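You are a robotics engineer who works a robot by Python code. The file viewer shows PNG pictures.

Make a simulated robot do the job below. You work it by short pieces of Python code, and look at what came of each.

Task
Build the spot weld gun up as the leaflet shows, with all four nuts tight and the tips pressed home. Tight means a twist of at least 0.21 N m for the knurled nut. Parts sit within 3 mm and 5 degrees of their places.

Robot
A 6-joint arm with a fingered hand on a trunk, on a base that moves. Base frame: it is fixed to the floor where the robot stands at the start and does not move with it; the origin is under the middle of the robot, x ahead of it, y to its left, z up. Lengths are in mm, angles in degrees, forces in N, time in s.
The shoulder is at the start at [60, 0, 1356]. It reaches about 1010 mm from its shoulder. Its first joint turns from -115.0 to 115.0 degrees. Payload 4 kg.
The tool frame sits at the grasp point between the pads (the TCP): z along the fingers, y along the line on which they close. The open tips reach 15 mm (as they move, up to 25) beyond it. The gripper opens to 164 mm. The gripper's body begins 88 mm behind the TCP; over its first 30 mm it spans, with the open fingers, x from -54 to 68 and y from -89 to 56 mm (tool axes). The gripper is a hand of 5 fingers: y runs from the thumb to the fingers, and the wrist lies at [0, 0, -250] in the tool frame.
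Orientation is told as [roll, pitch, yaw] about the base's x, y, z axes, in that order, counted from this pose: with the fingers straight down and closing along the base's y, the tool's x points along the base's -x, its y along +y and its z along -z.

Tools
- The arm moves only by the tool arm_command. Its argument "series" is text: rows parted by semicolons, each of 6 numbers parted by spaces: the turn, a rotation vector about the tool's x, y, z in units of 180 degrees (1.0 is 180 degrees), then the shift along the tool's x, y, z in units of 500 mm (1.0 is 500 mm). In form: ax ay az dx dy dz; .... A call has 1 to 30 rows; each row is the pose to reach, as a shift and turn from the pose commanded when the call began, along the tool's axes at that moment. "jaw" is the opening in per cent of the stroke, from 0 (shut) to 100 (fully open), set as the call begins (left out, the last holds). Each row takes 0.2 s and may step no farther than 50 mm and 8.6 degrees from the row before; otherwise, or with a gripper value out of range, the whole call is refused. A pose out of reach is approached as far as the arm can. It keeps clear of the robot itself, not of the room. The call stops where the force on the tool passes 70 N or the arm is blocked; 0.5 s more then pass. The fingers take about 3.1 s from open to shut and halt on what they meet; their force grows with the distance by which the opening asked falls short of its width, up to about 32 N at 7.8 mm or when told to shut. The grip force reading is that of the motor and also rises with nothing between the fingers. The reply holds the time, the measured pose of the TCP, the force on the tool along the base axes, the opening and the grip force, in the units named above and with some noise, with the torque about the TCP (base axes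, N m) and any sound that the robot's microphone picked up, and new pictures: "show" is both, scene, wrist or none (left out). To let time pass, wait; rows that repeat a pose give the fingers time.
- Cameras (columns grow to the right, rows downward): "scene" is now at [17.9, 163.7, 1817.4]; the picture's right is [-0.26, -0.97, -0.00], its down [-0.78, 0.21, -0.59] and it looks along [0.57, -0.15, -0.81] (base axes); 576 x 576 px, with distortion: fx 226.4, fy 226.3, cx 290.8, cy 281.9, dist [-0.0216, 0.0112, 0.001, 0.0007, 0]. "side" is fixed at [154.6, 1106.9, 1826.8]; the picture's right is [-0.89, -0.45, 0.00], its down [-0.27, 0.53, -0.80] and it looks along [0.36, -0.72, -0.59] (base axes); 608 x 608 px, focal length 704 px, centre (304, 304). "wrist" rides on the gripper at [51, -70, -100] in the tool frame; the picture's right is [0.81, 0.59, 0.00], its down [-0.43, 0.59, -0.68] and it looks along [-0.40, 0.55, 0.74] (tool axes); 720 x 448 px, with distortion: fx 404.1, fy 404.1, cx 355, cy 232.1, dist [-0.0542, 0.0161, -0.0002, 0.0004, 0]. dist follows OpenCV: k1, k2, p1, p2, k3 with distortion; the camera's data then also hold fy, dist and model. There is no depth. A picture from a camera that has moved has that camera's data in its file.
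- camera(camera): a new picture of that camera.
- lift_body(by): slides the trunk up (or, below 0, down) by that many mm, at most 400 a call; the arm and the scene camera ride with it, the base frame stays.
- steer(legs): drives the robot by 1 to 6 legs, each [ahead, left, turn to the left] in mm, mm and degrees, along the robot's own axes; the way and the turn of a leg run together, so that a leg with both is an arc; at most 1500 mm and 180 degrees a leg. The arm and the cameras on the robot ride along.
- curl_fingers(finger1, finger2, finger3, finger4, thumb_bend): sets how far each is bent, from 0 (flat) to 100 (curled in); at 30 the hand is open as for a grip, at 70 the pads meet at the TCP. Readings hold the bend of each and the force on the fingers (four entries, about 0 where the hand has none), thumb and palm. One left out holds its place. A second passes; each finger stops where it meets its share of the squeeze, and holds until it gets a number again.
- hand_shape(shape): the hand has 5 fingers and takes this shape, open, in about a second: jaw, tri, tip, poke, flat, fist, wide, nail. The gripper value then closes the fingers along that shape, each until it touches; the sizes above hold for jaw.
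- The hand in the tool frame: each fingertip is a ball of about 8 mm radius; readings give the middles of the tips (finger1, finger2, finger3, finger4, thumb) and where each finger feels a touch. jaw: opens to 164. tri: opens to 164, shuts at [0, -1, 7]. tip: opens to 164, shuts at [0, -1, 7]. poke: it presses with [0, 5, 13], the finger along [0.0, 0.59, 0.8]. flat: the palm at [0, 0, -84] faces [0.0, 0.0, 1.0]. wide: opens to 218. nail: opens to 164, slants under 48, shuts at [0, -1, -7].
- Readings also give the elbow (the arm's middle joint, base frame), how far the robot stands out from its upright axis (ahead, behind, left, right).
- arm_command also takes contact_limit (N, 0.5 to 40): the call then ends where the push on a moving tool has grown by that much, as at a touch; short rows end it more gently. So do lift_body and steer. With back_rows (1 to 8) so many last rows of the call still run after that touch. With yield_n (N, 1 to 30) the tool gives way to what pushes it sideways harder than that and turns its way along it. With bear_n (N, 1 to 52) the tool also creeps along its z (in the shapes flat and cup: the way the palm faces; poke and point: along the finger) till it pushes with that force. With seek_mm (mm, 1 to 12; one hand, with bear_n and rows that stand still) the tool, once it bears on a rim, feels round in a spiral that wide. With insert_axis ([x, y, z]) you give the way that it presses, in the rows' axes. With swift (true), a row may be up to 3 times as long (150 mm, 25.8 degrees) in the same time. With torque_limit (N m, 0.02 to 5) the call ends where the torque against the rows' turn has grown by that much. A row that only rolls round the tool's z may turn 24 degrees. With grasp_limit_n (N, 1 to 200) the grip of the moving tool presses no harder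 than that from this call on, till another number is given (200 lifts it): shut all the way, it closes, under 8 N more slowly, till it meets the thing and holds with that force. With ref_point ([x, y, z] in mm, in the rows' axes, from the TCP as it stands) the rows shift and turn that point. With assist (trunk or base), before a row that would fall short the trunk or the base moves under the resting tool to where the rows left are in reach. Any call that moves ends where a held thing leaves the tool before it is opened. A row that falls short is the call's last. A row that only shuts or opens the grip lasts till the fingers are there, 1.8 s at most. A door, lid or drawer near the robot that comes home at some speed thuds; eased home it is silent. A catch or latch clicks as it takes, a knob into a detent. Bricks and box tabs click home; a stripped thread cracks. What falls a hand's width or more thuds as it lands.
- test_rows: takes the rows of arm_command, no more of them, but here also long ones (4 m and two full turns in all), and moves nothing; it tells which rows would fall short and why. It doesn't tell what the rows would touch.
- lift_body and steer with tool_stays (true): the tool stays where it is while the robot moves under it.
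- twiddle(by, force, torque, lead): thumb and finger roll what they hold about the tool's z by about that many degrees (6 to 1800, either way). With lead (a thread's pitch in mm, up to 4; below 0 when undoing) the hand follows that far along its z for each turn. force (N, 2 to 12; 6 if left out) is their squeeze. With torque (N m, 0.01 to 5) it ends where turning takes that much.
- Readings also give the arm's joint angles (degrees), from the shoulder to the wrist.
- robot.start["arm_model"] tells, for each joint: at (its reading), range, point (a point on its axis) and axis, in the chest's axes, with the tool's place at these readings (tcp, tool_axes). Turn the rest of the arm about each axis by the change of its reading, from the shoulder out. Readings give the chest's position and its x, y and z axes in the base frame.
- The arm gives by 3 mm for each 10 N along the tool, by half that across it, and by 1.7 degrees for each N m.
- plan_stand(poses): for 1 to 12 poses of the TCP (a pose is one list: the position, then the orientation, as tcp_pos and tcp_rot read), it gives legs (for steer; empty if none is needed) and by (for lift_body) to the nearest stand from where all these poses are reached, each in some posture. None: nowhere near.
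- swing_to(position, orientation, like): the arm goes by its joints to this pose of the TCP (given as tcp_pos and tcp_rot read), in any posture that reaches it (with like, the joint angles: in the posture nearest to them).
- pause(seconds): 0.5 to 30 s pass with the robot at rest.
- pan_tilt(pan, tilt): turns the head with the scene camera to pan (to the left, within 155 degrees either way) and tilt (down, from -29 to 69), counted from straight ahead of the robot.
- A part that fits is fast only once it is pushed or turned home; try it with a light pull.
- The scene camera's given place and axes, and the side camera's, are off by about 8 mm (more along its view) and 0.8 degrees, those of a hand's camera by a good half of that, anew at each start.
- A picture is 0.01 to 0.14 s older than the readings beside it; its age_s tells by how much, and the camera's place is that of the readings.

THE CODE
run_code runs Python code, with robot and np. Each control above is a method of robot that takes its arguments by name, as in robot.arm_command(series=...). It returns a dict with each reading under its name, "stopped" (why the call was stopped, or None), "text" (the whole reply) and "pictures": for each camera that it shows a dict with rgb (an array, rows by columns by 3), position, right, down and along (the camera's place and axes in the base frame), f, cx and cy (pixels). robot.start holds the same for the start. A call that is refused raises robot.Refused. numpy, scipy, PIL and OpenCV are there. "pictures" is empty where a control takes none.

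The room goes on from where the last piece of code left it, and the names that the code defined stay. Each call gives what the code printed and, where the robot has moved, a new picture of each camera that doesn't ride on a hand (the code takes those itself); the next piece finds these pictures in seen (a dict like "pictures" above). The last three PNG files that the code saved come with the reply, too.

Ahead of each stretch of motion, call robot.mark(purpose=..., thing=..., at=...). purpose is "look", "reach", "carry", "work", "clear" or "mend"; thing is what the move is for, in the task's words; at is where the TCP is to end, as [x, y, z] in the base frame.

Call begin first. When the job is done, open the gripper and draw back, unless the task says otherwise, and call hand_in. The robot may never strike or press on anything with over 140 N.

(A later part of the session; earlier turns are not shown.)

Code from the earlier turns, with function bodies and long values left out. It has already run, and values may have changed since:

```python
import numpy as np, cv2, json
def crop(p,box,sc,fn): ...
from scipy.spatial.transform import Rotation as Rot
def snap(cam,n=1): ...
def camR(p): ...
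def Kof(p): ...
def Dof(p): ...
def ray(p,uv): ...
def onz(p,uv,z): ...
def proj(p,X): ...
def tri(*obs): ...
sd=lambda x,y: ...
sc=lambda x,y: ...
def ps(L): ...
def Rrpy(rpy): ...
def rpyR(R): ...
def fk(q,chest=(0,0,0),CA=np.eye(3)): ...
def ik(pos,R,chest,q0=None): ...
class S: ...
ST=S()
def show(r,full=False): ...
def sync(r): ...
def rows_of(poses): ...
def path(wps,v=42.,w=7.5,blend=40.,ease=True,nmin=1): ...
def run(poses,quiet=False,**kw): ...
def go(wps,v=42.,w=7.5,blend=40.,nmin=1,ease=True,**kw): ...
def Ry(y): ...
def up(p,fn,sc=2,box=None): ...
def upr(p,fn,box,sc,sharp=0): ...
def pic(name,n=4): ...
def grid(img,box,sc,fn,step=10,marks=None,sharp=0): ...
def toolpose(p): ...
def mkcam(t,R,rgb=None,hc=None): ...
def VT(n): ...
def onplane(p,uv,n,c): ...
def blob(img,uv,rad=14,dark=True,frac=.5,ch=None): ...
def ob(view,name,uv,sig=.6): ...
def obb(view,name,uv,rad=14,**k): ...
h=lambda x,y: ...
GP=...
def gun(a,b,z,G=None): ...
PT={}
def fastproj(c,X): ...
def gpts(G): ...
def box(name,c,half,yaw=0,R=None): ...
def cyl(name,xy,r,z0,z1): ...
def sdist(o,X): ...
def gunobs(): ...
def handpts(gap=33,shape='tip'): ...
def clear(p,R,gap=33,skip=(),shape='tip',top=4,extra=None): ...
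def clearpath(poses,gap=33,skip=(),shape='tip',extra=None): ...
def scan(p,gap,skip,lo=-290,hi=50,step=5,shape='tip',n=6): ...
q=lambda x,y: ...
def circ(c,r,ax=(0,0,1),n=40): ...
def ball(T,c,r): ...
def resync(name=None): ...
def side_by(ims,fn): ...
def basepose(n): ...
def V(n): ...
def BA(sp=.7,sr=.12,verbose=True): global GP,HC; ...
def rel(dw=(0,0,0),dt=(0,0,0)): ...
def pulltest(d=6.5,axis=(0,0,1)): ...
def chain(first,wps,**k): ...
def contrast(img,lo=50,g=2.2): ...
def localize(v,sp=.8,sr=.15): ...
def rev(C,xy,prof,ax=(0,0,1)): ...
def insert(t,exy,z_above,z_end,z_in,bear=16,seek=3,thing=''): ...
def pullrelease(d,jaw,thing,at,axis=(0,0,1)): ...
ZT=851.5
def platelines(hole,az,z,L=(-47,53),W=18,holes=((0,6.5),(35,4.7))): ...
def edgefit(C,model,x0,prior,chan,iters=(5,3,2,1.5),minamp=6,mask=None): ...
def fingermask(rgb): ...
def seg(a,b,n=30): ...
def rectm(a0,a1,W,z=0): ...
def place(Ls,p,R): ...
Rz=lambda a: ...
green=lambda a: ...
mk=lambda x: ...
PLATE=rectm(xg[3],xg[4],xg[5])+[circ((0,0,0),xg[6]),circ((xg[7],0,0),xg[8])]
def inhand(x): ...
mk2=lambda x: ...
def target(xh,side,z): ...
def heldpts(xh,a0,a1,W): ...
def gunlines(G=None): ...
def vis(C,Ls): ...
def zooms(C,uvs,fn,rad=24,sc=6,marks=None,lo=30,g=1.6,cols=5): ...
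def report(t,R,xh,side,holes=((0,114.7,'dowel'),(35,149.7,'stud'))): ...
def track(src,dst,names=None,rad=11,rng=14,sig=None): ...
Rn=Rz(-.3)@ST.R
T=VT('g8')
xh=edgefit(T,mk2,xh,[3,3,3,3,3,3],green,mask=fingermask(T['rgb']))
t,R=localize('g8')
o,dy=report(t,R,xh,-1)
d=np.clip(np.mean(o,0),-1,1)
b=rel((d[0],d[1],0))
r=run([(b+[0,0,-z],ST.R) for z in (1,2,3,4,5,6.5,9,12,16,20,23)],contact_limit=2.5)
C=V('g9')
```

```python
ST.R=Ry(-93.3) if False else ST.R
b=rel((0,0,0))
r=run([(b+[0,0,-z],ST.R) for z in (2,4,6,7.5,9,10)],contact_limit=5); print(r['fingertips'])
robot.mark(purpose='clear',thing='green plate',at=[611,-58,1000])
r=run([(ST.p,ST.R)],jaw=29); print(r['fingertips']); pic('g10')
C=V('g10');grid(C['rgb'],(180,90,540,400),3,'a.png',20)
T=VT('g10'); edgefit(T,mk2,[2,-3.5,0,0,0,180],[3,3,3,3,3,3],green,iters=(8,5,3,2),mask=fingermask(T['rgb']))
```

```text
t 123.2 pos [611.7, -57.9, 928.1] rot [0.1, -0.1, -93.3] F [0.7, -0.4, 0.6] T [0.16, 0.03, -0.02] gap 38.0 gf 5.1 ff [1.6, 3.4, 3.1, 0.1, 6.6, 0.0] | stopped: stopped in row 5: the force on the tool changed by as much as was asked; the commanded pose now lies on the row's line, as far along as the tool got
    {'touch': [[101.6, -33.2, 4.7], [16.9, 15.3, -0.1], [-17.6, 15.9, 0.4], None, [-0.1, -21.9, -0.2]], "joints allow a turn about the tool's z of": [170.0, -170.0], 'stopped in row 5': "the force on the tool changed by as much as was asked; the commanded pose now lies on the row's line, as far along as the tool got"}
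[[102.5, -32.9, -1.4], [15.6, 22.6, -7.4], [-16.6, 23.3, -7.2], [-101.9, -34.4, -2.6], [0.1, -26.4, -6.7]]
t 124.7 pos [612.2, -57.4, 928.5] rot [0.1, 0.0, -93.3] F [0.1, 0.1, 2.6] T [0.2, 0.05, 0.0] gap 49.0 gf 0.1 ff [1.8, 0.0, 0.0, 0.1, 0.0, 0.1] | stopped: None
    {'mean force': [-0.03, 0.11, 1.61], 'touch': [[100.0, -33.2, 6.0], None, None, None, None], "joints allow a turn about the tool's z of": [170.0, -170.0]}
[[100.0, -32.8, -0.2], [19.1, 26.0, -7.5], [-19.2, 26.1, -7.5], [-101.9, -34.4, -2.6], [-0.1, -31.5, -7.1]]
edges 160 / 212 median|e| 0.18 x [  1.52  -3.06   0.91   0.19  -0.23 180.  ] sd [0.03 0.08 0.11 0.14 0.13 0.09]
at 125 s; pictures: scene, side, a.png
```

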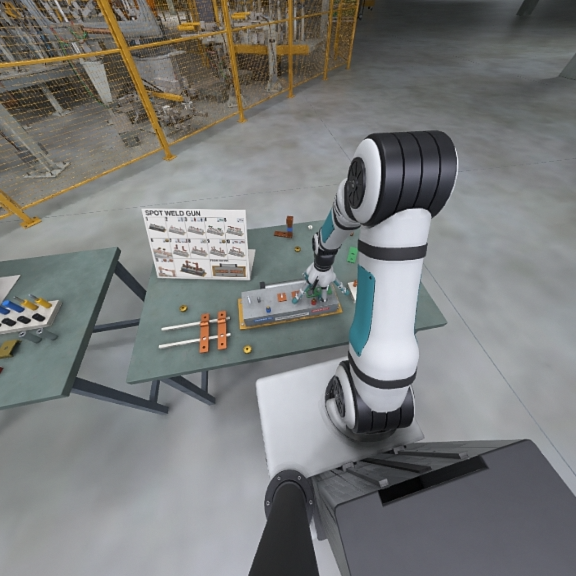

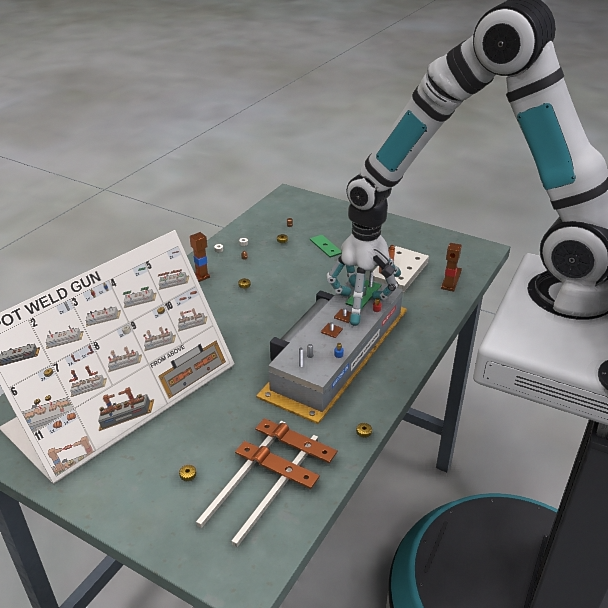

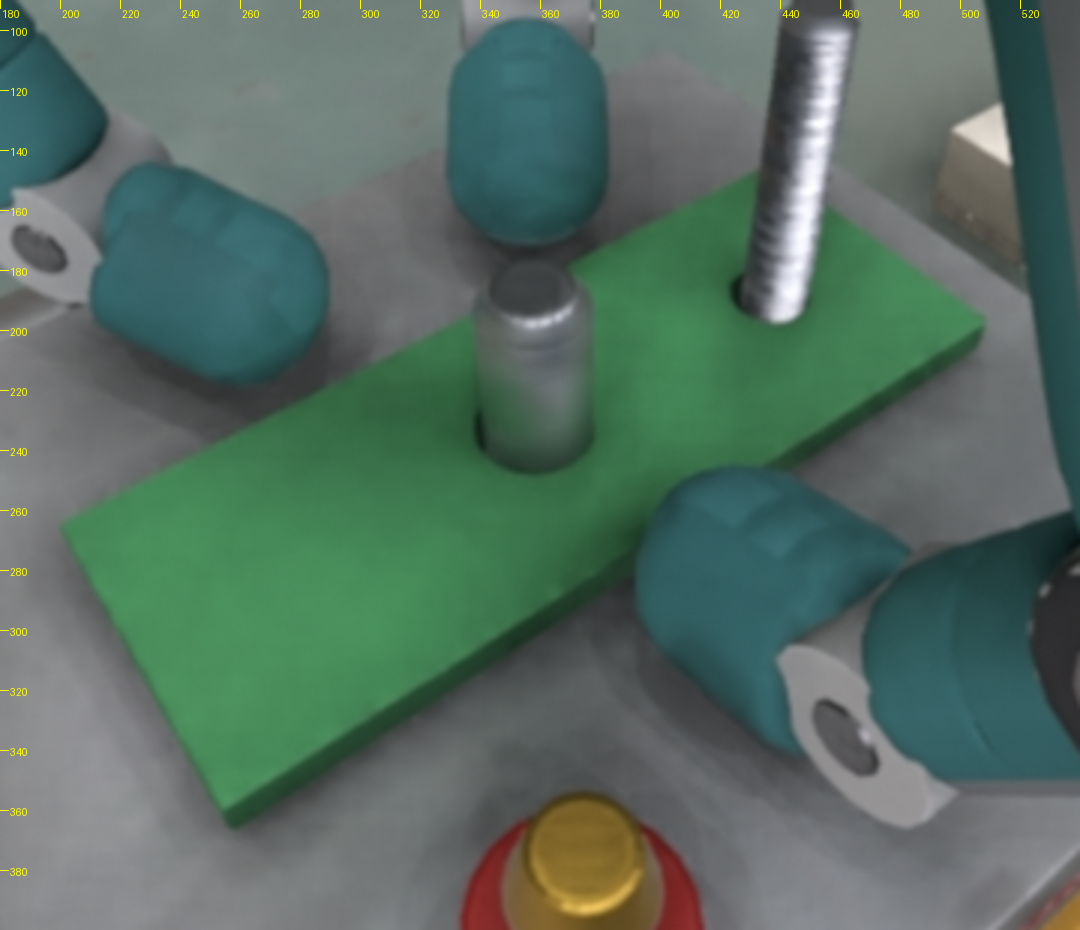

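```python
box('plateR',gun(-118,0,2),(19,50,2),GP['yaw'])
cyl('nutD',PT['nutD'],13,ZT,ZT+13);cyl('nutC',PT['nutC'],13,ZT,ZT+13);cyl('tip1',(977,-162),8,ZT,ZT+24);cyl('tip2',(952,-360),8,ZT,ZT+20);cyl('bush1',PT['bush1'],10,ZT,ZT+10);cyl('bush2',PT['bush2'],10,ZT,ZT+10)
e=PT['g2small']-PT['g2big']; az2=np.degrees(np.arctan2(e[1],e[0])); Rg=Ry(az2-180); c2=PT['g2big']+3*Rg[:,0]; print(az2,c2)
ST.p=np.array([611.5,-57.7,928.]); 
g=c2+3.5*Rg[:,1]; g[2]=885
robot.mark(purpose='reach',thing='second green plate',at=[g[0],g[1],852])
poses=chain(path([(rel((0,0,30)),ST.R)],v=18,ease=False),[(rel((0,0,75)),ST.R),(g+[-25,25,95],Ry(-42)),(g+[0,0,30],Rg),(g,Rg)],blend=70)
print(len(poses),clearpath(poses,48,skip=('gun','plateR')))
r=run(poses); print(r['fingertips'],r['bend']); pic('h1')
C=V('h1'); mkw=lambda x:place(PLATE,np.array(x[:3]),Rz(x[3]))
xw=edgefit(C,mkw,[*PT['g2big'],az2],[3,3,2,2],green,iters=(8,5,3,2),mask=fingermask(C['rgb']))
grid(C['rgb'],(0,0,720,448),2,'a.png',50,[fastproj(C,L) for L in mkw(xw)])
```

```text
147.11208104824357 [ 816.22 -304.37  856.33]
13 [(13.9, 'dowR', 'th', 0), (14.1, 'padR', 'f1', 0), (14.6, 'fitRg', 'th', 0), (15.0, 'aircyl', 'f2', 0), (15.6, 'studR', 'th', 4)]
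t 128.3 pos [818.0, -301.7, 888.3] rot [0.1, -0.1, -33.1] F [0.1, 0.4, 0.5] T [0.02, 0.03, -0.02] gap 48.4 gf 0.1 ff [0.0, 0.0, 0.1, 0.1, 0.0, 0.0] | stopped: None
    {"joints allow a turn about the tool's z of": [250.0, -90.0]}
[[112.4, -36.8, -11.2], [19.6, 25.0, -7.5], [-19.2, 26.1, -7.5], [-111.5, -36.8, -10.8], [-0.1, -31.5, -7.1]] [0.0, 63.0, 63.0, 0.0, 51.0]
edges 193 / 212 median|e| 0.0 x [ 818.91 -306.09  854.05  147.6 ] sd [0.05 0.04 0.09 0.05]
at 128 s; pictures: scene, side, a.png
```

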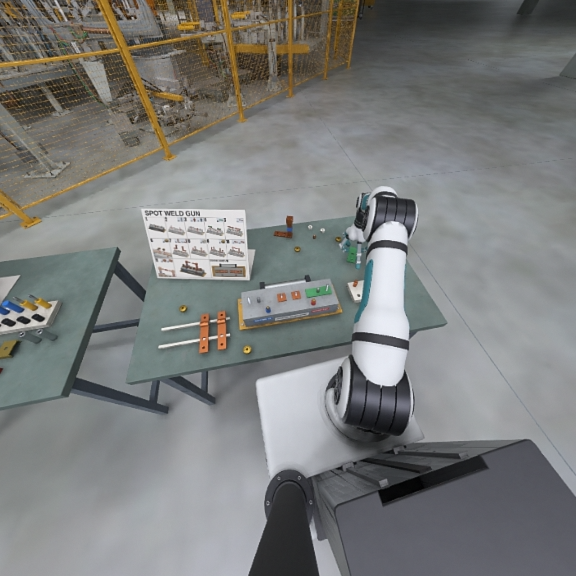

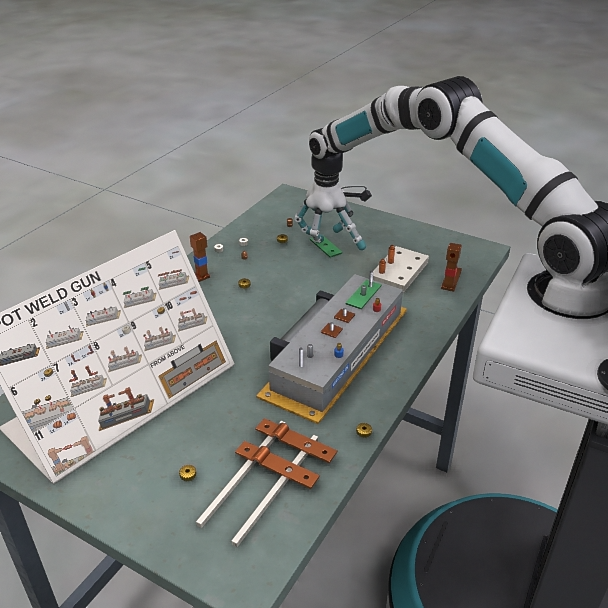

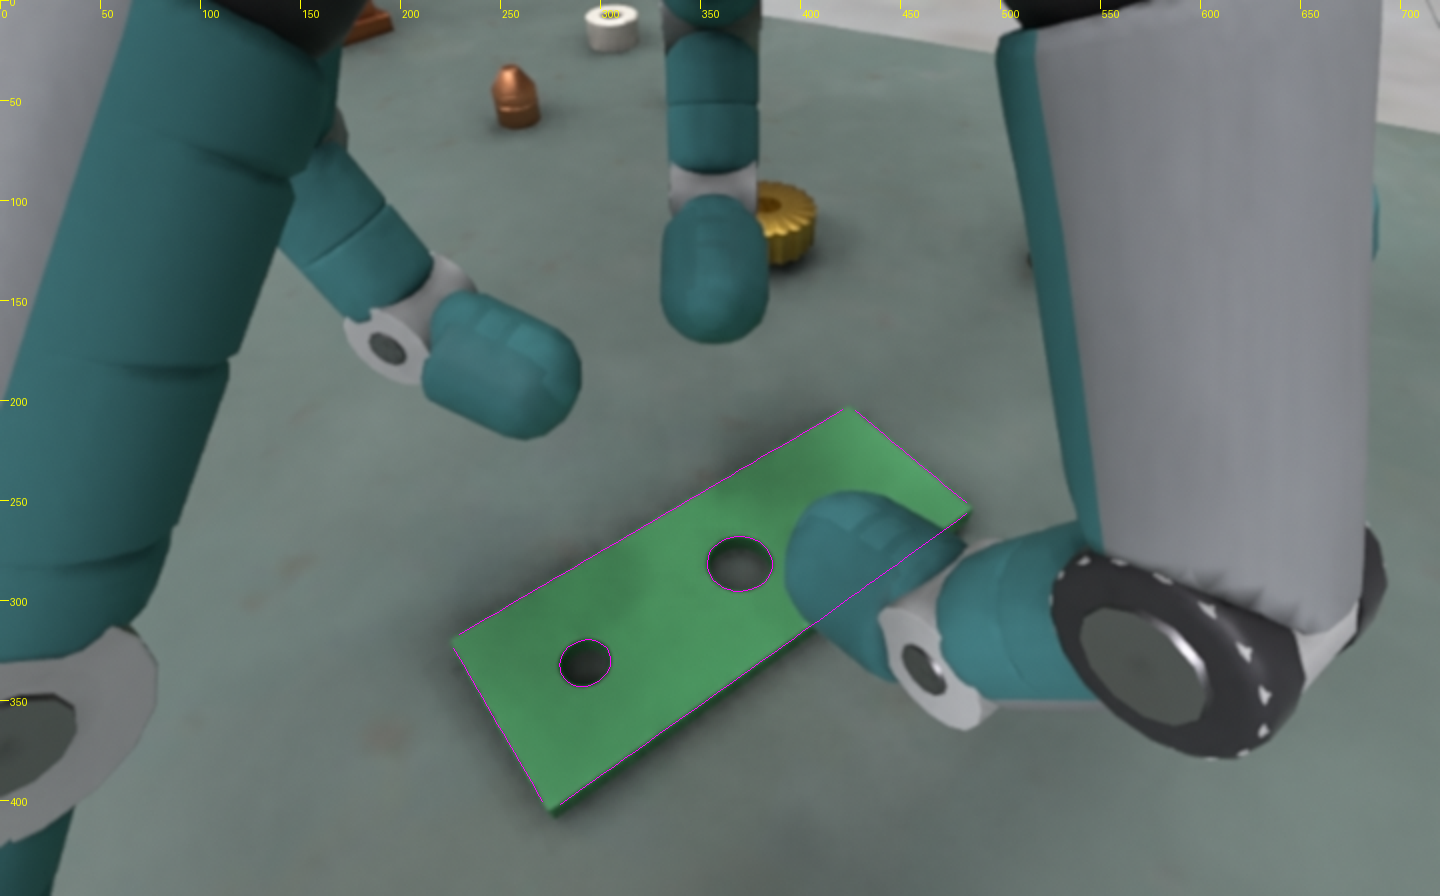

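```python
t,R=basepose('h1'); ST.p=t.copy(); ST.R=R.copy()
Rg=Ry(xw[3]-180); g=np.array(xw[:3])+3*Rg[:,0]+3.2*Rg[:,1]; g[2]=xw[2]+.5
r=go([(g+[0,0,14],Rg),(g,Rg)],v=12,blend=12,contact_limit=3)
r=run([(ST.p,ST.R)]*6,bear_n=3); ST.R=Rg
pic('h2'); T=VT('h2'); x_=edgefit(T,mk2,[-3,-3.2,-3,0,0,0],[3,3,3,3,3,3],green,iters=(8,5,3,2),mask=fingermask(T['rgb']))
assert x_[2]<-1.5
r=run([(ST.p,ST.R)]*6,jaw=0,grasp_limit_n=5,bear_n=3); print(r['fingertips']); ST.R=Rg
robot.mark(purpose='carry',thing='second green plate',at=gun(118,0,3).tolist())
p0=ST.p.copy()
r=run([(p0+[0,0,z],ST.R) for z in (6,14,22,30)]); print(r['fingertips']); pic('h3')
T=VT('h3'); xh=edgefit(T,mk2,[-3,-3.2,-1.5,0,0,0],[3,3,3,3,3,3],green,iters=(8,5,3,2),mask=fingermask(T['rgb']))
grid(T['rgb'],(180,110,540,400),3,'a.png',20,[fastproj(T,L) for L in mk2(xh)])
```

```text
t 130.2 pos [817.9, -301.2, 852.5] rot [0.1, 0.0, -32.6] F [-0.9, -0.8, 0.1] T [-0.01, 0.03, -0.02] gap 48.4 gf 0.1 ff [0.0, 0.0, 0.1, 0.0, 0.0, 0.0] | stopped: None
    {"joints allow a turn about the tool's z of": [250.0, -80.0]}
t 131.6 pos [817.9, -303.1, 850.8] rot [0.1, 0.0, -32.6] F [1.2, -0.4, 2.7] T [0.0, 0.05, 0.04] gap 48.4 gf 0.0 ff [0.0, 0.8, 0.0, 0.0, 1.6, 0.1] | stopped: None
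    {'mean force': [0.19, 0.1, 2.06], 'touch': [None, [17.1, 20.9, -0.4], None, None, [0.0, -29.3, -0.1]], "joints allow a turn about the tool's z of": [250.0, -80.0]}
edges 194 / 212 median|e| 0.03 x [-4.52 -2.92 -4.9   0.1   0.07 -0.27] sd [0.03 0.06 0.08 0.11 0.09 0.07]
t 133.1 pos [817.9, -301.4, 849.8] rot [-0.1, -0.1, -32.7] F [-0.4, -0.1, 4.3] T [-0.13, 0.09, -0.04] gap 39.5 gf 5.3 ff [2.4, 2.4, 2.6, 2.4, 4.6, 0.0] | stopped: None
    {'mean force': [-0.01, -0.22, 3.26], 'touch': [[107.8, -34.4, 0.7], [16.1, 15.4, -1.3], [-15.4, 15.3, -0.4], [-106.7, -35.1, 1.6], [0.7, -22.1, -3.4]], "joints allow a turn about the tool's z of": [250.0, -80.0]}
[[106.6, -34.8, -5.6], [15.9, 23.6, -8.1], [-15.9, 23.7, -7.4], [-106.4, -35.2, -5.5], [0.4, -26.8, -8.1]]
t 134.3 pos [817.6, -302.1, 880.1] rot [0.1, 0.1, -32.6] F [0.3, 0.5, -0.8] T [0.0, -0.02, -0.01] gap 39.2 gf 4.9 ff [0.0, 2.3, 2.4, 0.0, 4.7, 0.1] | stopped: None
    {'touch': [None, [16.2, 16.1, -0.9], [-16.0, 16.1, -0.2], None, [-0.4, -22.0, -0.7]], "joints allow a turn about the tool's z of": [250.0, -80.0]}
[[95.6, -30.9, 1.6], [15.9, 23.6, -8.1], [-15.9, 23.7, -7.4], [-97.1, -31.9, 1.1], [-0.1, -26.6, -6.8]]
edges 183 / 212 median|e| 0.19 x [-4.57 -3.15 -3.9  -2.76  0.06 -0.01] sd [0.03 0.07 0.09 0.14 0.1  0.07]
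at 134 s; pictures: scene, side, a.png
```

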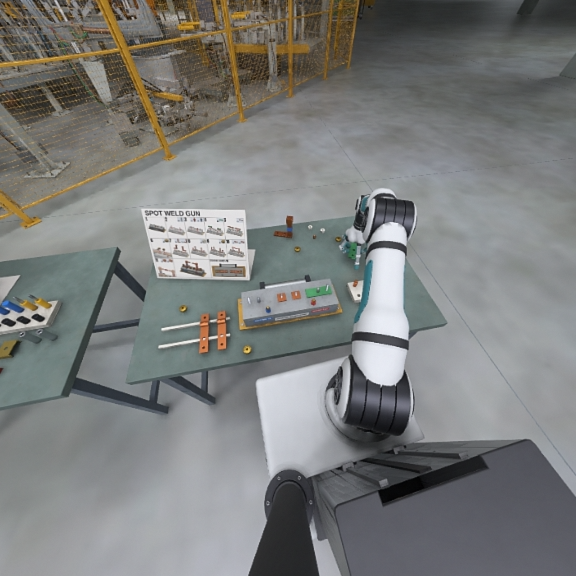

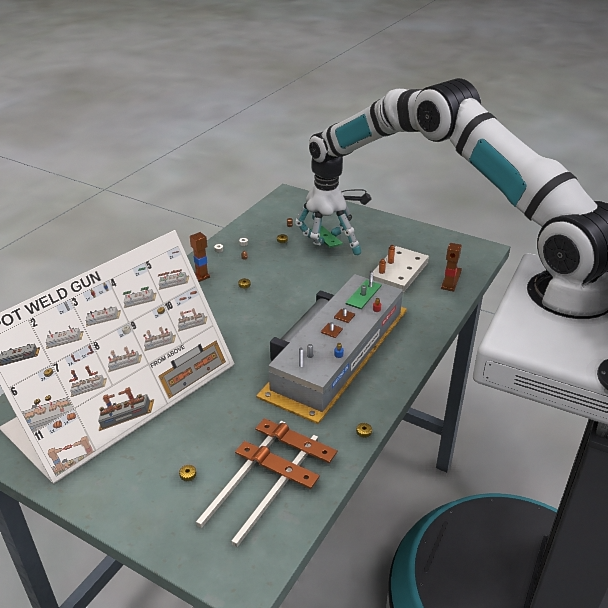

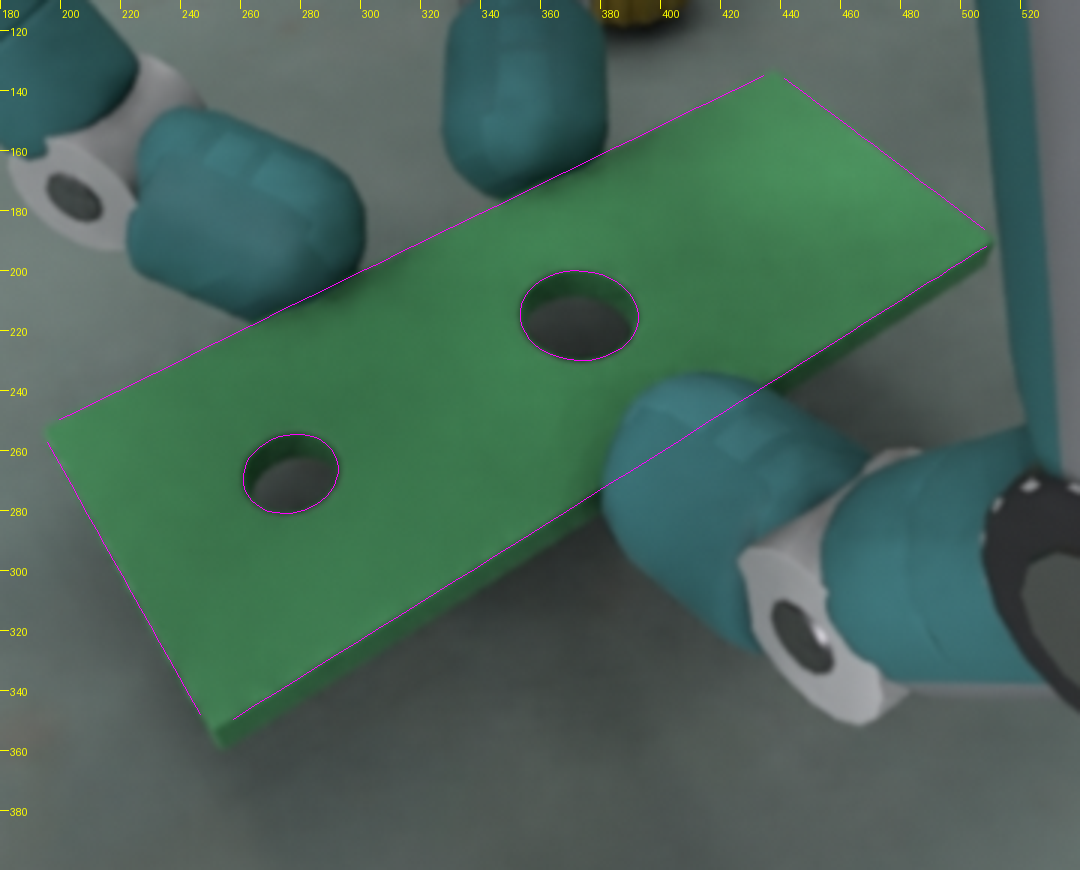

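```python
xh0=xh.copy(); xh0[4]=0
pT,RT=target(xh0,1,967.8+4+5); print(pT,rpyR(RT))
resync('h3')
poses=path([(rel((-5,8,95)),Ry(-38)),(pT+[60,-70,35],Ry(-85)),(pT+[0,0,25],RT),(pT,RT)],v=30,w=5,blend=60)
print(len(poses),clearpath(poses,38,extra=heldpts(xh,-47,53,19)))
r=run(poses); pic('h4')
C=V('h4'); T=VT('h4')
xh=edgefit(T,mk2,xh,[3,3,3,3,3,3],green,mask=fingermask(T['rgb']))
grid(C['rgb'],(0,0,720,448),2,'a.png',50,vis(C,gunlines()))
```

```text
[624.96 177.84 972.75] [ -2.76  -0.   -93.39]
22 [(4.5, 'studL', 'held', 21), (16.4, 'dowL', 'th', 21), (16.7, 'table', 'f2', 0), (29.9, 'fitBg2', 'held', 21), (32.8, 'gun', 'f2', 21)]
t 139.7 pos [625.3, 177.0, 970.9] rot [-2.7, -0.2, -93.0] F [-0.1, -0.7, 0.1] T [0.0, 0.0, 0.0] gap 38.2 gf 4.9 ff [0.0, 3.1, 2.1, 0.0, 5.5, 0.1] | stopped: None
    {'touch': [None, [17.1, 15.7, -0.2], [-16.9, 15.6, 0.3], None, [1.1, -22.2, -0.6]], "joints allow a turn about the tool's z of": [150.0, -190.0]}
edges 180 / 212 median|e| 0.11 x [-4.63 -3.16 -2.98 -2.45  1.59 -0.24] sd [0.03 0.07 0.09 0.14 0.1  0.08]
at 140 s; pictures: scene, side, a.png
```

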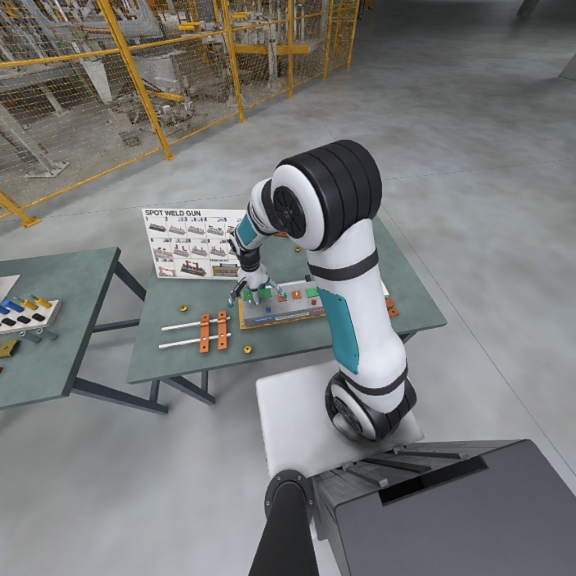

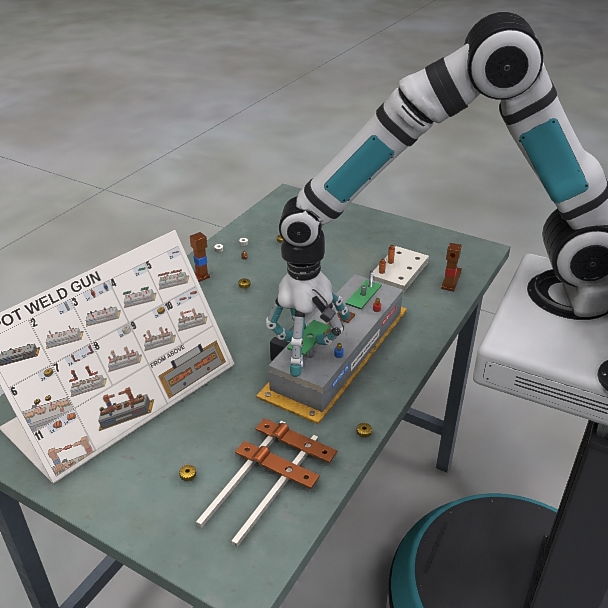

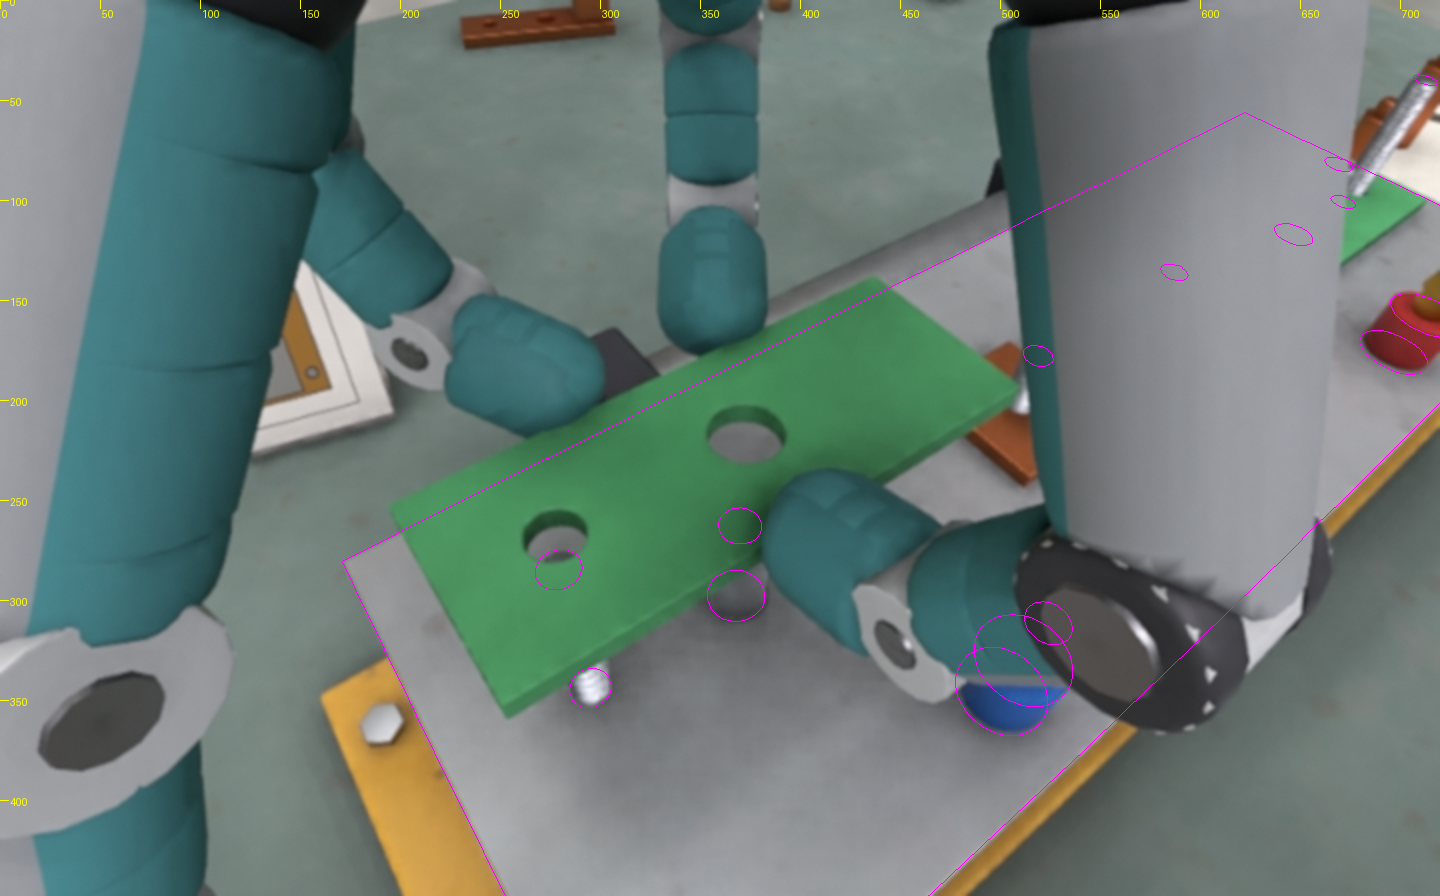

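```python
zooms(C,[(296,342),(369,298),(172,281),(191,361),(278,272),(505,350)],'a.png',24,9,vis(C,gunlines()),cols=3,lo=20,g=1.4)
```

```text
origins [(272, 318), (345, 274), (148, 257), (167, 337), (254, 248), (481, 326)] tile 432
at 140 s; pictures: a.png
```

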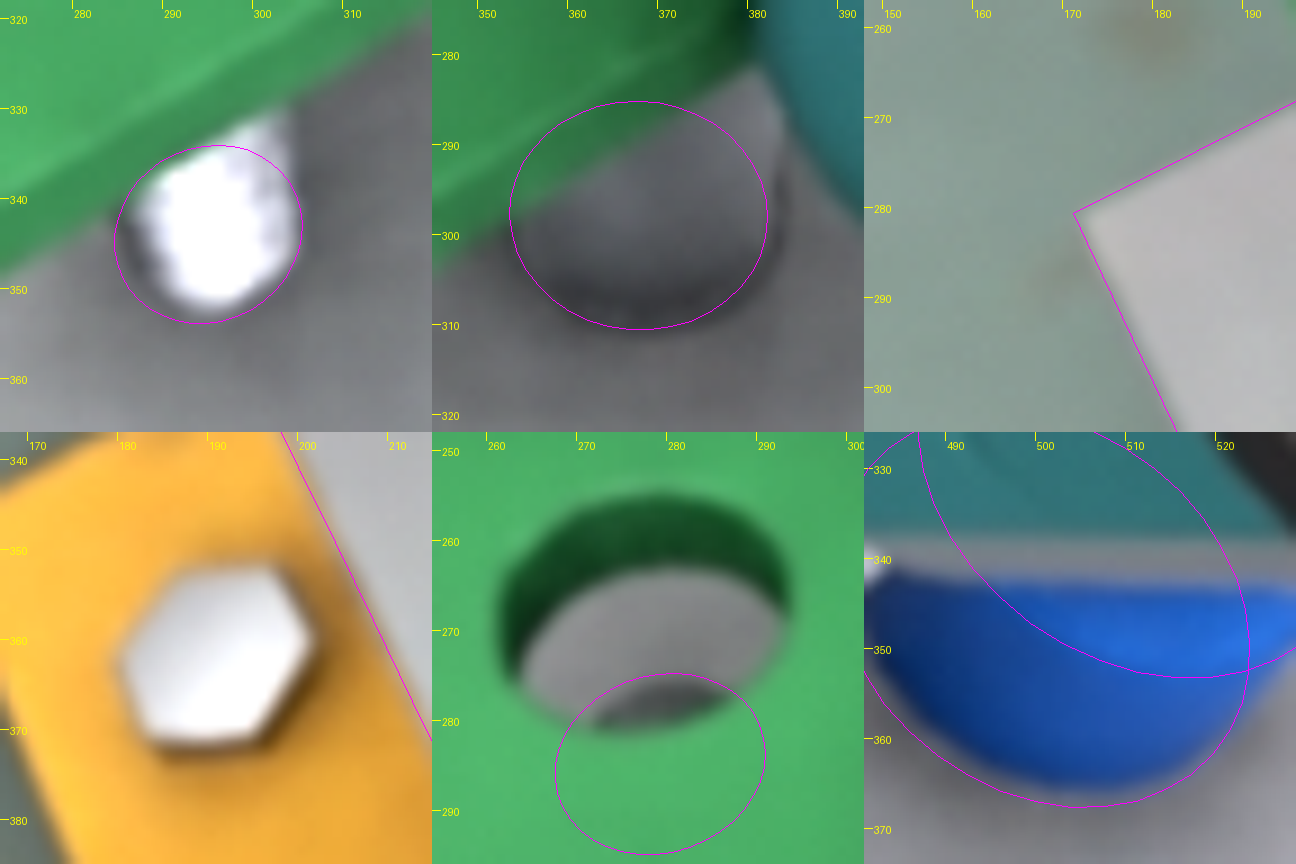

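```python
PT['studLbase']=gun(149.5,0,0)
ob('h4','studLbase',(295.6,343.3),.5); ob('h4','holeL',(369,297.3),.5); ob('h4','topBL',(172.5,281.2),.7); ob('h4','boltBL',(190.8,361.7),.7); ob('h4','studR',h(1427,79),1.)
t,R=localize('h4'); o,dy=report(t,R,xh,1)
ST.p=t.copy(); ST.R=R.copy()
b=rel((*o[1],0)); Rn=Rz(dy*.7)@ST.R
r=run([(b+[0,0,-z],Rn) for z in (.3,1,1.8,2.6,3.4,4.2,5.2,6.5)],contact_limit=2); pic('h5')
T=VT('h5'); xh=edgefit(T,mk2,xh,[3,3,3,3,3,3],green,mask=fingermask(T['rgb']))
track('h4','h5',rad=12); t,R=localize('h5'); o,dy=report(t,R,xh,1); C=V('h5')
zooms(C,[(278,268),(369,290)],'a.png',30,10,vis(C,gunlines()))
```

```text
h4 corr [ 0.08  0.22 -0.13  0.04 -0.12 -0.01] res {'studLbase': [0.6, 0.3], 'holeL': [-0.3, 0.2], 'topBL': [-0.6, -0.5], 'boltBL': [0.0, -0.8], 'studR': [-0.3, -0.0]}
  pose [626.22 176.97 970.89] [ -2.63  -0.08 -93.04]
dowel hole at [622.96 172.51 974.02] move by [-1.22  0.94]
stud hole at [624.69 207.45 974.94] move by [-0.88  0.94]
turn by -0.54 tilt [ 0.09 -1.51]
t 141.7 pos [624.0, 178.0, 965.8] rot [-2.8, -0.2, -93.6] F [1.2, -0.1, 0.1] T [0.01, 0.02, -0.09] gap 38.5 gf 4.7 ff [0.0, 3.2, 2.4, 0.0, 5.4, 0.0] | stopped: None
    {'touch': [None, [17.1, 15.3, 0.0], [-17.5, 16.1, 0.4], None, [1.7, -22.9, -1.0]], "joints allow a turn about the tool's z of": [140.0, -190.0]}
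edges 182 / 212 median|e| 0.11 x [-4.53 -3.19 -3.16 -2.4   1.26 -0.45] sd [0.03 0.07 0.09 0.14 0.1  0.07]
lost studLbase 0.48
lost holeL 0.32
h5 corr [ 1.11 -0.2   0.17  0.03 -0.06 -0.02] res {'topBL': [-0.2, -0.0], 'boltBL': [0.1, -0.3], 'studR': [-0.2, 0.2]}
  pose [624.67 177.78 965.23] [ -2.7   -0.15 -93.59]
dowel hole at [621.36 173.46 968.55] move by [ 0.38 -0.01]
stud hole at [623.3  208.4  969.24] move by [ 0.51 -0.01]
turn by -0.21 tilt [ 0.23 -1.13]
origins [(248, 238), (339, 260)] tile 600
at 142 s; pictures: scene, side, a.png
```

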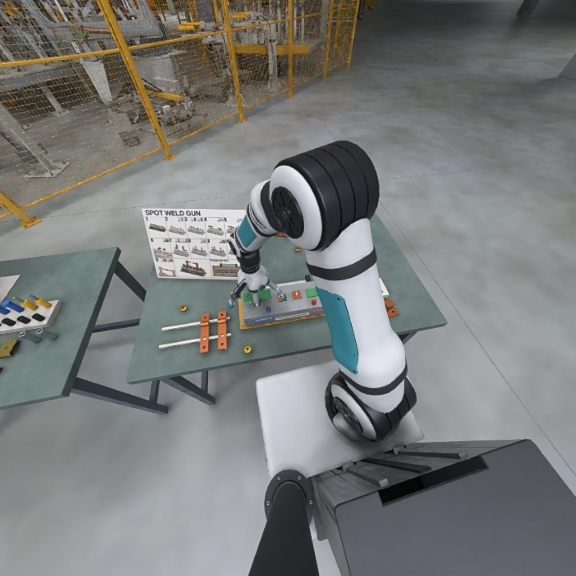

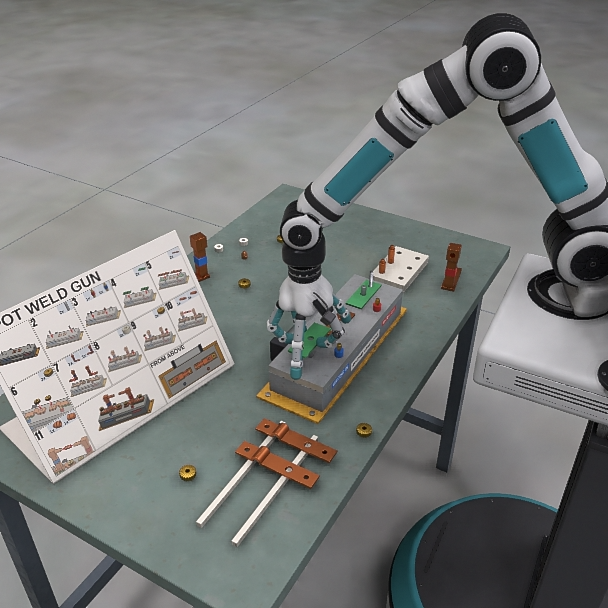

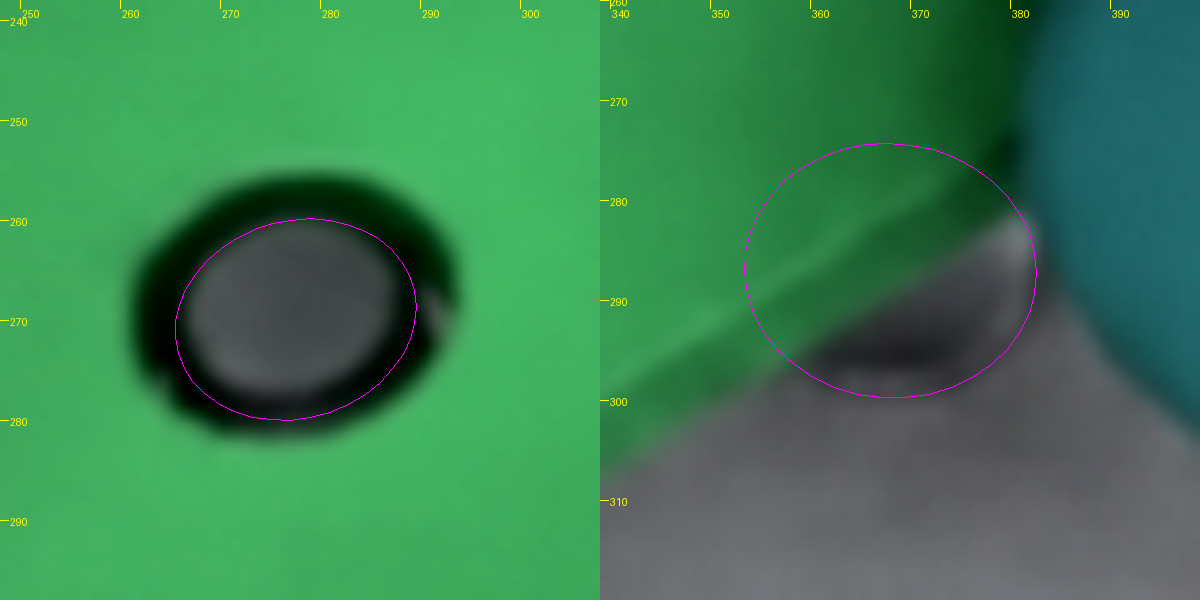

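```python
ST.p=t.copy(); ST.R=R.copy()
b=rel((.6,0,0)); Rn=Rz(-.15)@ST.R
r=run([(b+[0,0,-z],Rn) for z in (2,5,9,12.5,14,15.2,16.4,18,20.5,24,28,31)],contact_limit=3); print(r['fingertips'])
if r['tcp_pos'][2]<942:
    b=rel(); n=b[2]-925
    r=run([(b+[0,0,-z],ST.R) for z in np.linspace(0,n,7)[1:]],contact_limit=5); print(r['fingertips'])
pic('h6'); T=VT('h6'); xh=edgefit(T,mk2,xh,[3,3,3,3,3,3],green,mask=fingermask(T['rgb']))
grid(T['rgb'],(180,90,540,400),3,'a.png',20)
```

```text
t 144.4 pos [626.4, 177.0, 934.7] rot [-2.8, -0.2, -93.6] F [-0.4, 0.0, 0.4] T [0.01, 0.01, 0.03] gap 38.6 gf 5.6 ff [0.0, 2.9, 2.5, 0.0, 6.1, 0.0] | stopped: None
    {'touch': [None, [16.8, 15.4, -0.4], [-16.1, 15.5, -0.3], None, [2.5, -22.6, -1.2]], "joints allow a turn about the tool's z of": [140.0, -190.0]}
[[93.7, -30.5, 2.5], [16.0, 21.5, -7.7], [-15.4, 23.2, -7.5], [-93.4, -30.2, 3.5], [-0.1, -26.6, -6.8]]
t 146.1 pos [624.9, 177.7, 930.2] rot [-3.0, -0.6, -93.8] F [-0.4, -0.5, 1.8] T [-0.14, 0.07, 0.0] gap 38.6 gf 4.8 ff [0.0, 2.8, 2.6, 1.5, 5.8, 0.0] | stopped: stopped in row 6: the force on the tool changed by as much as was asked; the commanded pose now lies on the row's line, as far along as the tool got
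    {'touch': [None, [16.8, 16.0, -0.3], [-15.9, 15.7, -0.1], [-95.0, -29.7, 8.6], [1.1, -22.0, -1.1]], "joints allow a turn about the tool's z of": [140.0, -190.0], 'stopped in row 6': "the force on the tool changed by as much as was asked; the commanded pose now lies on the row's line, as far along as the tool got"}
[[93.7, -30.5, 2.5], [16.0, 21.5, -7.7], [-15.4, 23.2, -7.5], [-95.1, -30.6, 1.4], [-0.1, -26.6, -6.8]]
edges 145 / 212 median|e| 0.12 x [-4.46 -3.04 -3.08 -2.48  0.69 -0.39] sd [0.03 0.08 0.1  0.14 0.11 0.08]
at 146 s; pictures: scene, side, a.png
```

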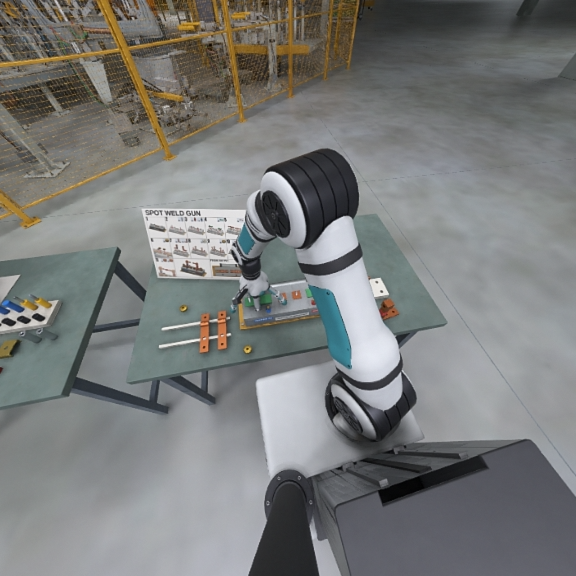

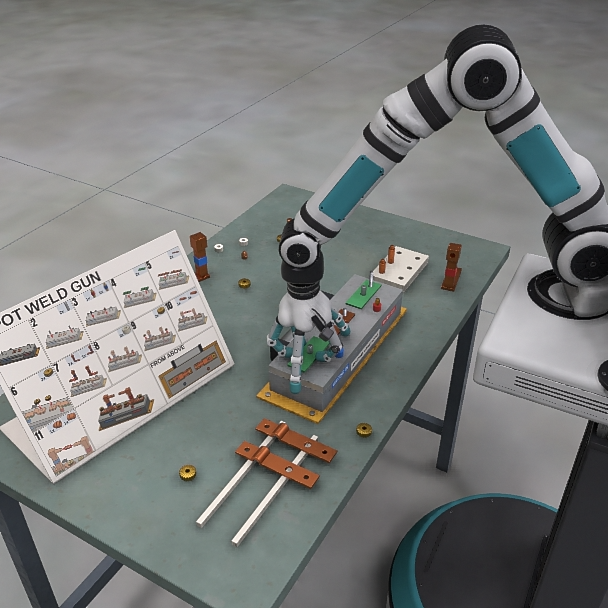

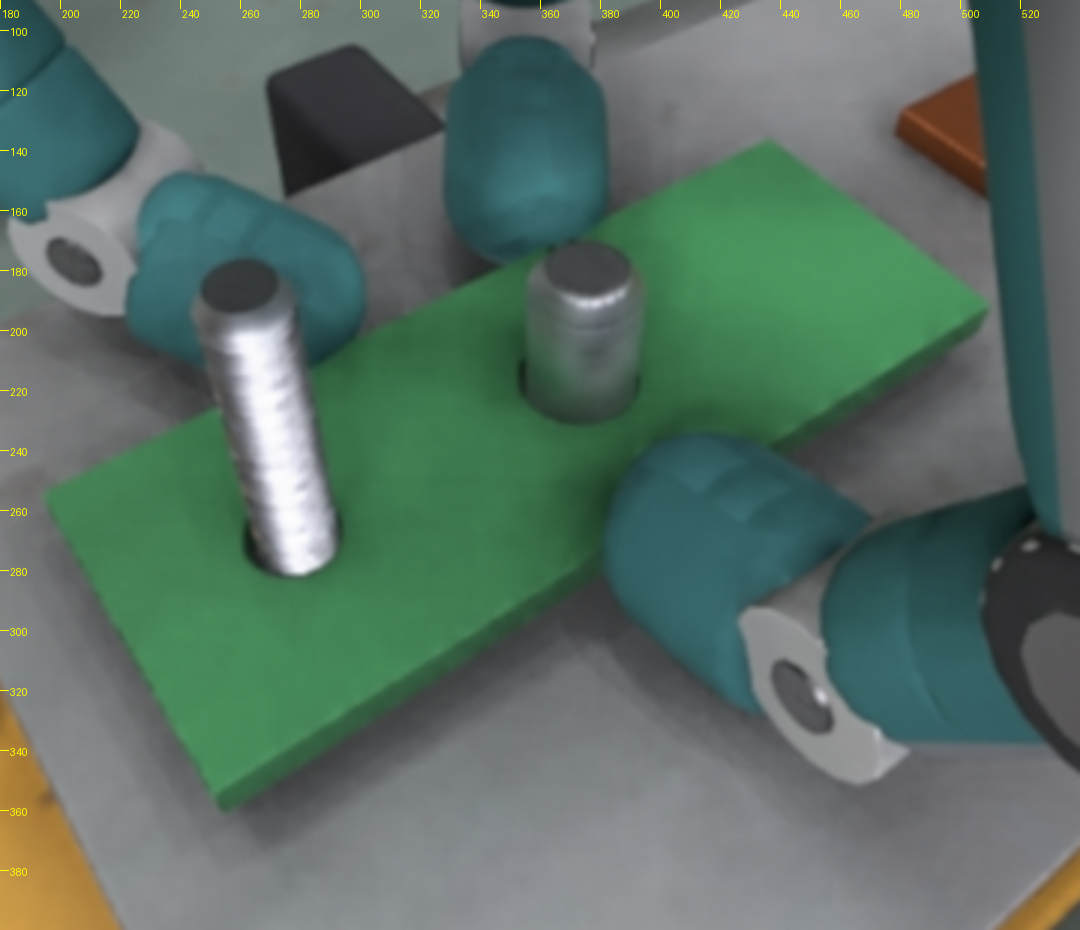

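```python
robot.mark(purpose='clear',thing='second green plate',at=[625,178,1005])
r=run([(ST.p,ST.R)],jaw=29); pic('h7'); T=VT('h7'); x_=edgefit(T,mk2,[-4.5,-3,2,-2.7,0,0],[3,3,3,3,3,3],green,iters=(8,5,3,2),mask=fingermask(T['rgb']))
t,R=basepose('h7'); print('plate top',t+R@x_[:3],np.degrees((R@inhand(x_)[1])[:2,2]))
box('plateL',gun(118,0,2),(19,50,2),GP['yaw'])
CH=np.array([139,1,1205.])
for side in(1,-1):
  for tilt in(0,3,5,-3,-5):
    Rt=Rot.from_euler('x',tilt,degrees=True).as_matrix()@Ry(86.6)
    print(side,tilt,[ik(gun(side*82,0,z),Rt,CH,[0,30,0,120,0,30,-165])[0].round(0) for z in(18,70)])
A=V('a1');q=lambda x,y:(150+x/3,180+y/3)
print('nutB',onz(A,q(345,541),864.5)); print('rail1',onz(A,q(878,627),862),onz(A,q(884,654),862),onz(A,q(143,801),862))
print('bump',[onz(A,q(*u),867) for u in[(764,662),(782,725),(740,575),(815,557)]])
W=V('w0'); print('nutA',onz(W,(200+107/4,66/4),864.5))
print(PT['s1a'],PT['s2a'])
```

```text
t 147.5 pos [624.9, 177.7, 930.9] rot [-3.0, -0.5, -93.9] F [-0.5, -0.2, 2.4] T [-0.13, 0.04, -0.05] gap 47.9 gf 0.0 ff [0.0, 0.1, 0.0, 1.4, 0.0, 0.0] | stopped: None
    {'mean force': [-0.08, 0.17, 1.32], 'touch': [None, None, None, [-95.5, -31.3, 7.9], None], "joints allow a turn about the tool's z of": [140.0, -190.0]}
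edges 166 / 212 median|e| 0.2 x [-4.03 -3.21  1.36 -3.09  0.33 -0.44] sd [0.03 0.08 0.11 0.15 0.12 0.08]
plate top [621.54 174.33 929.12] [-0.06  0.07]
1 0 [array([ -18.,   26.,    0.,  121.,    0.,   34., -158.]), array([ -18.,   19.,    0.,  120.,    0.,   40., -158.])]
1 3 [array([ -17.,   25.,    0.,  121.,    5.,   33., -165.]), array([ -17.,   19.,    0.,  121.,    5.,   39., -164.])]
1 5 [array([ -16.,   25.,    0.,  122.,    9.,   32., -169.]), array([ -16.,   18.,    0.,  122.,    8.,   39., -167.])]
1 -3 [array([ -20.,   26.,    0.,  120.,   -5.,   35., -153.]), array([ -20.,   20.,    0.,  120.,   -4.,   42., -154.])]
1 -5 [array([ -21.,   27.,    0.,  119.,   -8.,   36., -149.]), array([ -21.,   20.,    0.,  119.,   -7.,   43., -151.])]
-1 0 [array([   3.,   22.,    0.,  126.,    0.,   31., -180.]), array([   3.,   15.,    0.,  126.,    0.,   39., -180.])]
-1 3 [array([   5.,   22.,    0.,  126.,    6.,   32., -187.]), array([   5.,   15.,    0.,  126.,    5.,   39., -186.])]
-1 5 [array([   6.,   23.,    0.,  126.,    9.,   32., -191.]), array([   6.,   16.,    0.,  126.,    8.,   39., -189.])]
-1 -3 [array([   2.,   22.,    0.,  127.,   -6.,   31., -173.]), array([   2.,   15.,    0.,  126.,   -5.,   38., -175.])]
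-1 -5 [array([   0.,   22.,    0.,  127.,  -10.,   31., -169.]), array([   0.,   15.,    0.,  126.,   -8.,   39., -171.])]
nutB [705.47 480.37 864.5 ]
rail1 [619.  298.5 862. ] [609.51 300.27 862.  ] [634.48 558.04 862.  ]
bump [array([617.95, 343.32, 867.  ]), array([596.41, 344.58, 867.  ]), array([649.94, 341.14, 867.  ]), array([648.31, 312.06, 867.  ])]
nutA [473.91 251.41 864.5 ]
[632.94 328.03 867.27] [636.95 392.96 867.04]
at 148 s; pictures: scene, side
```

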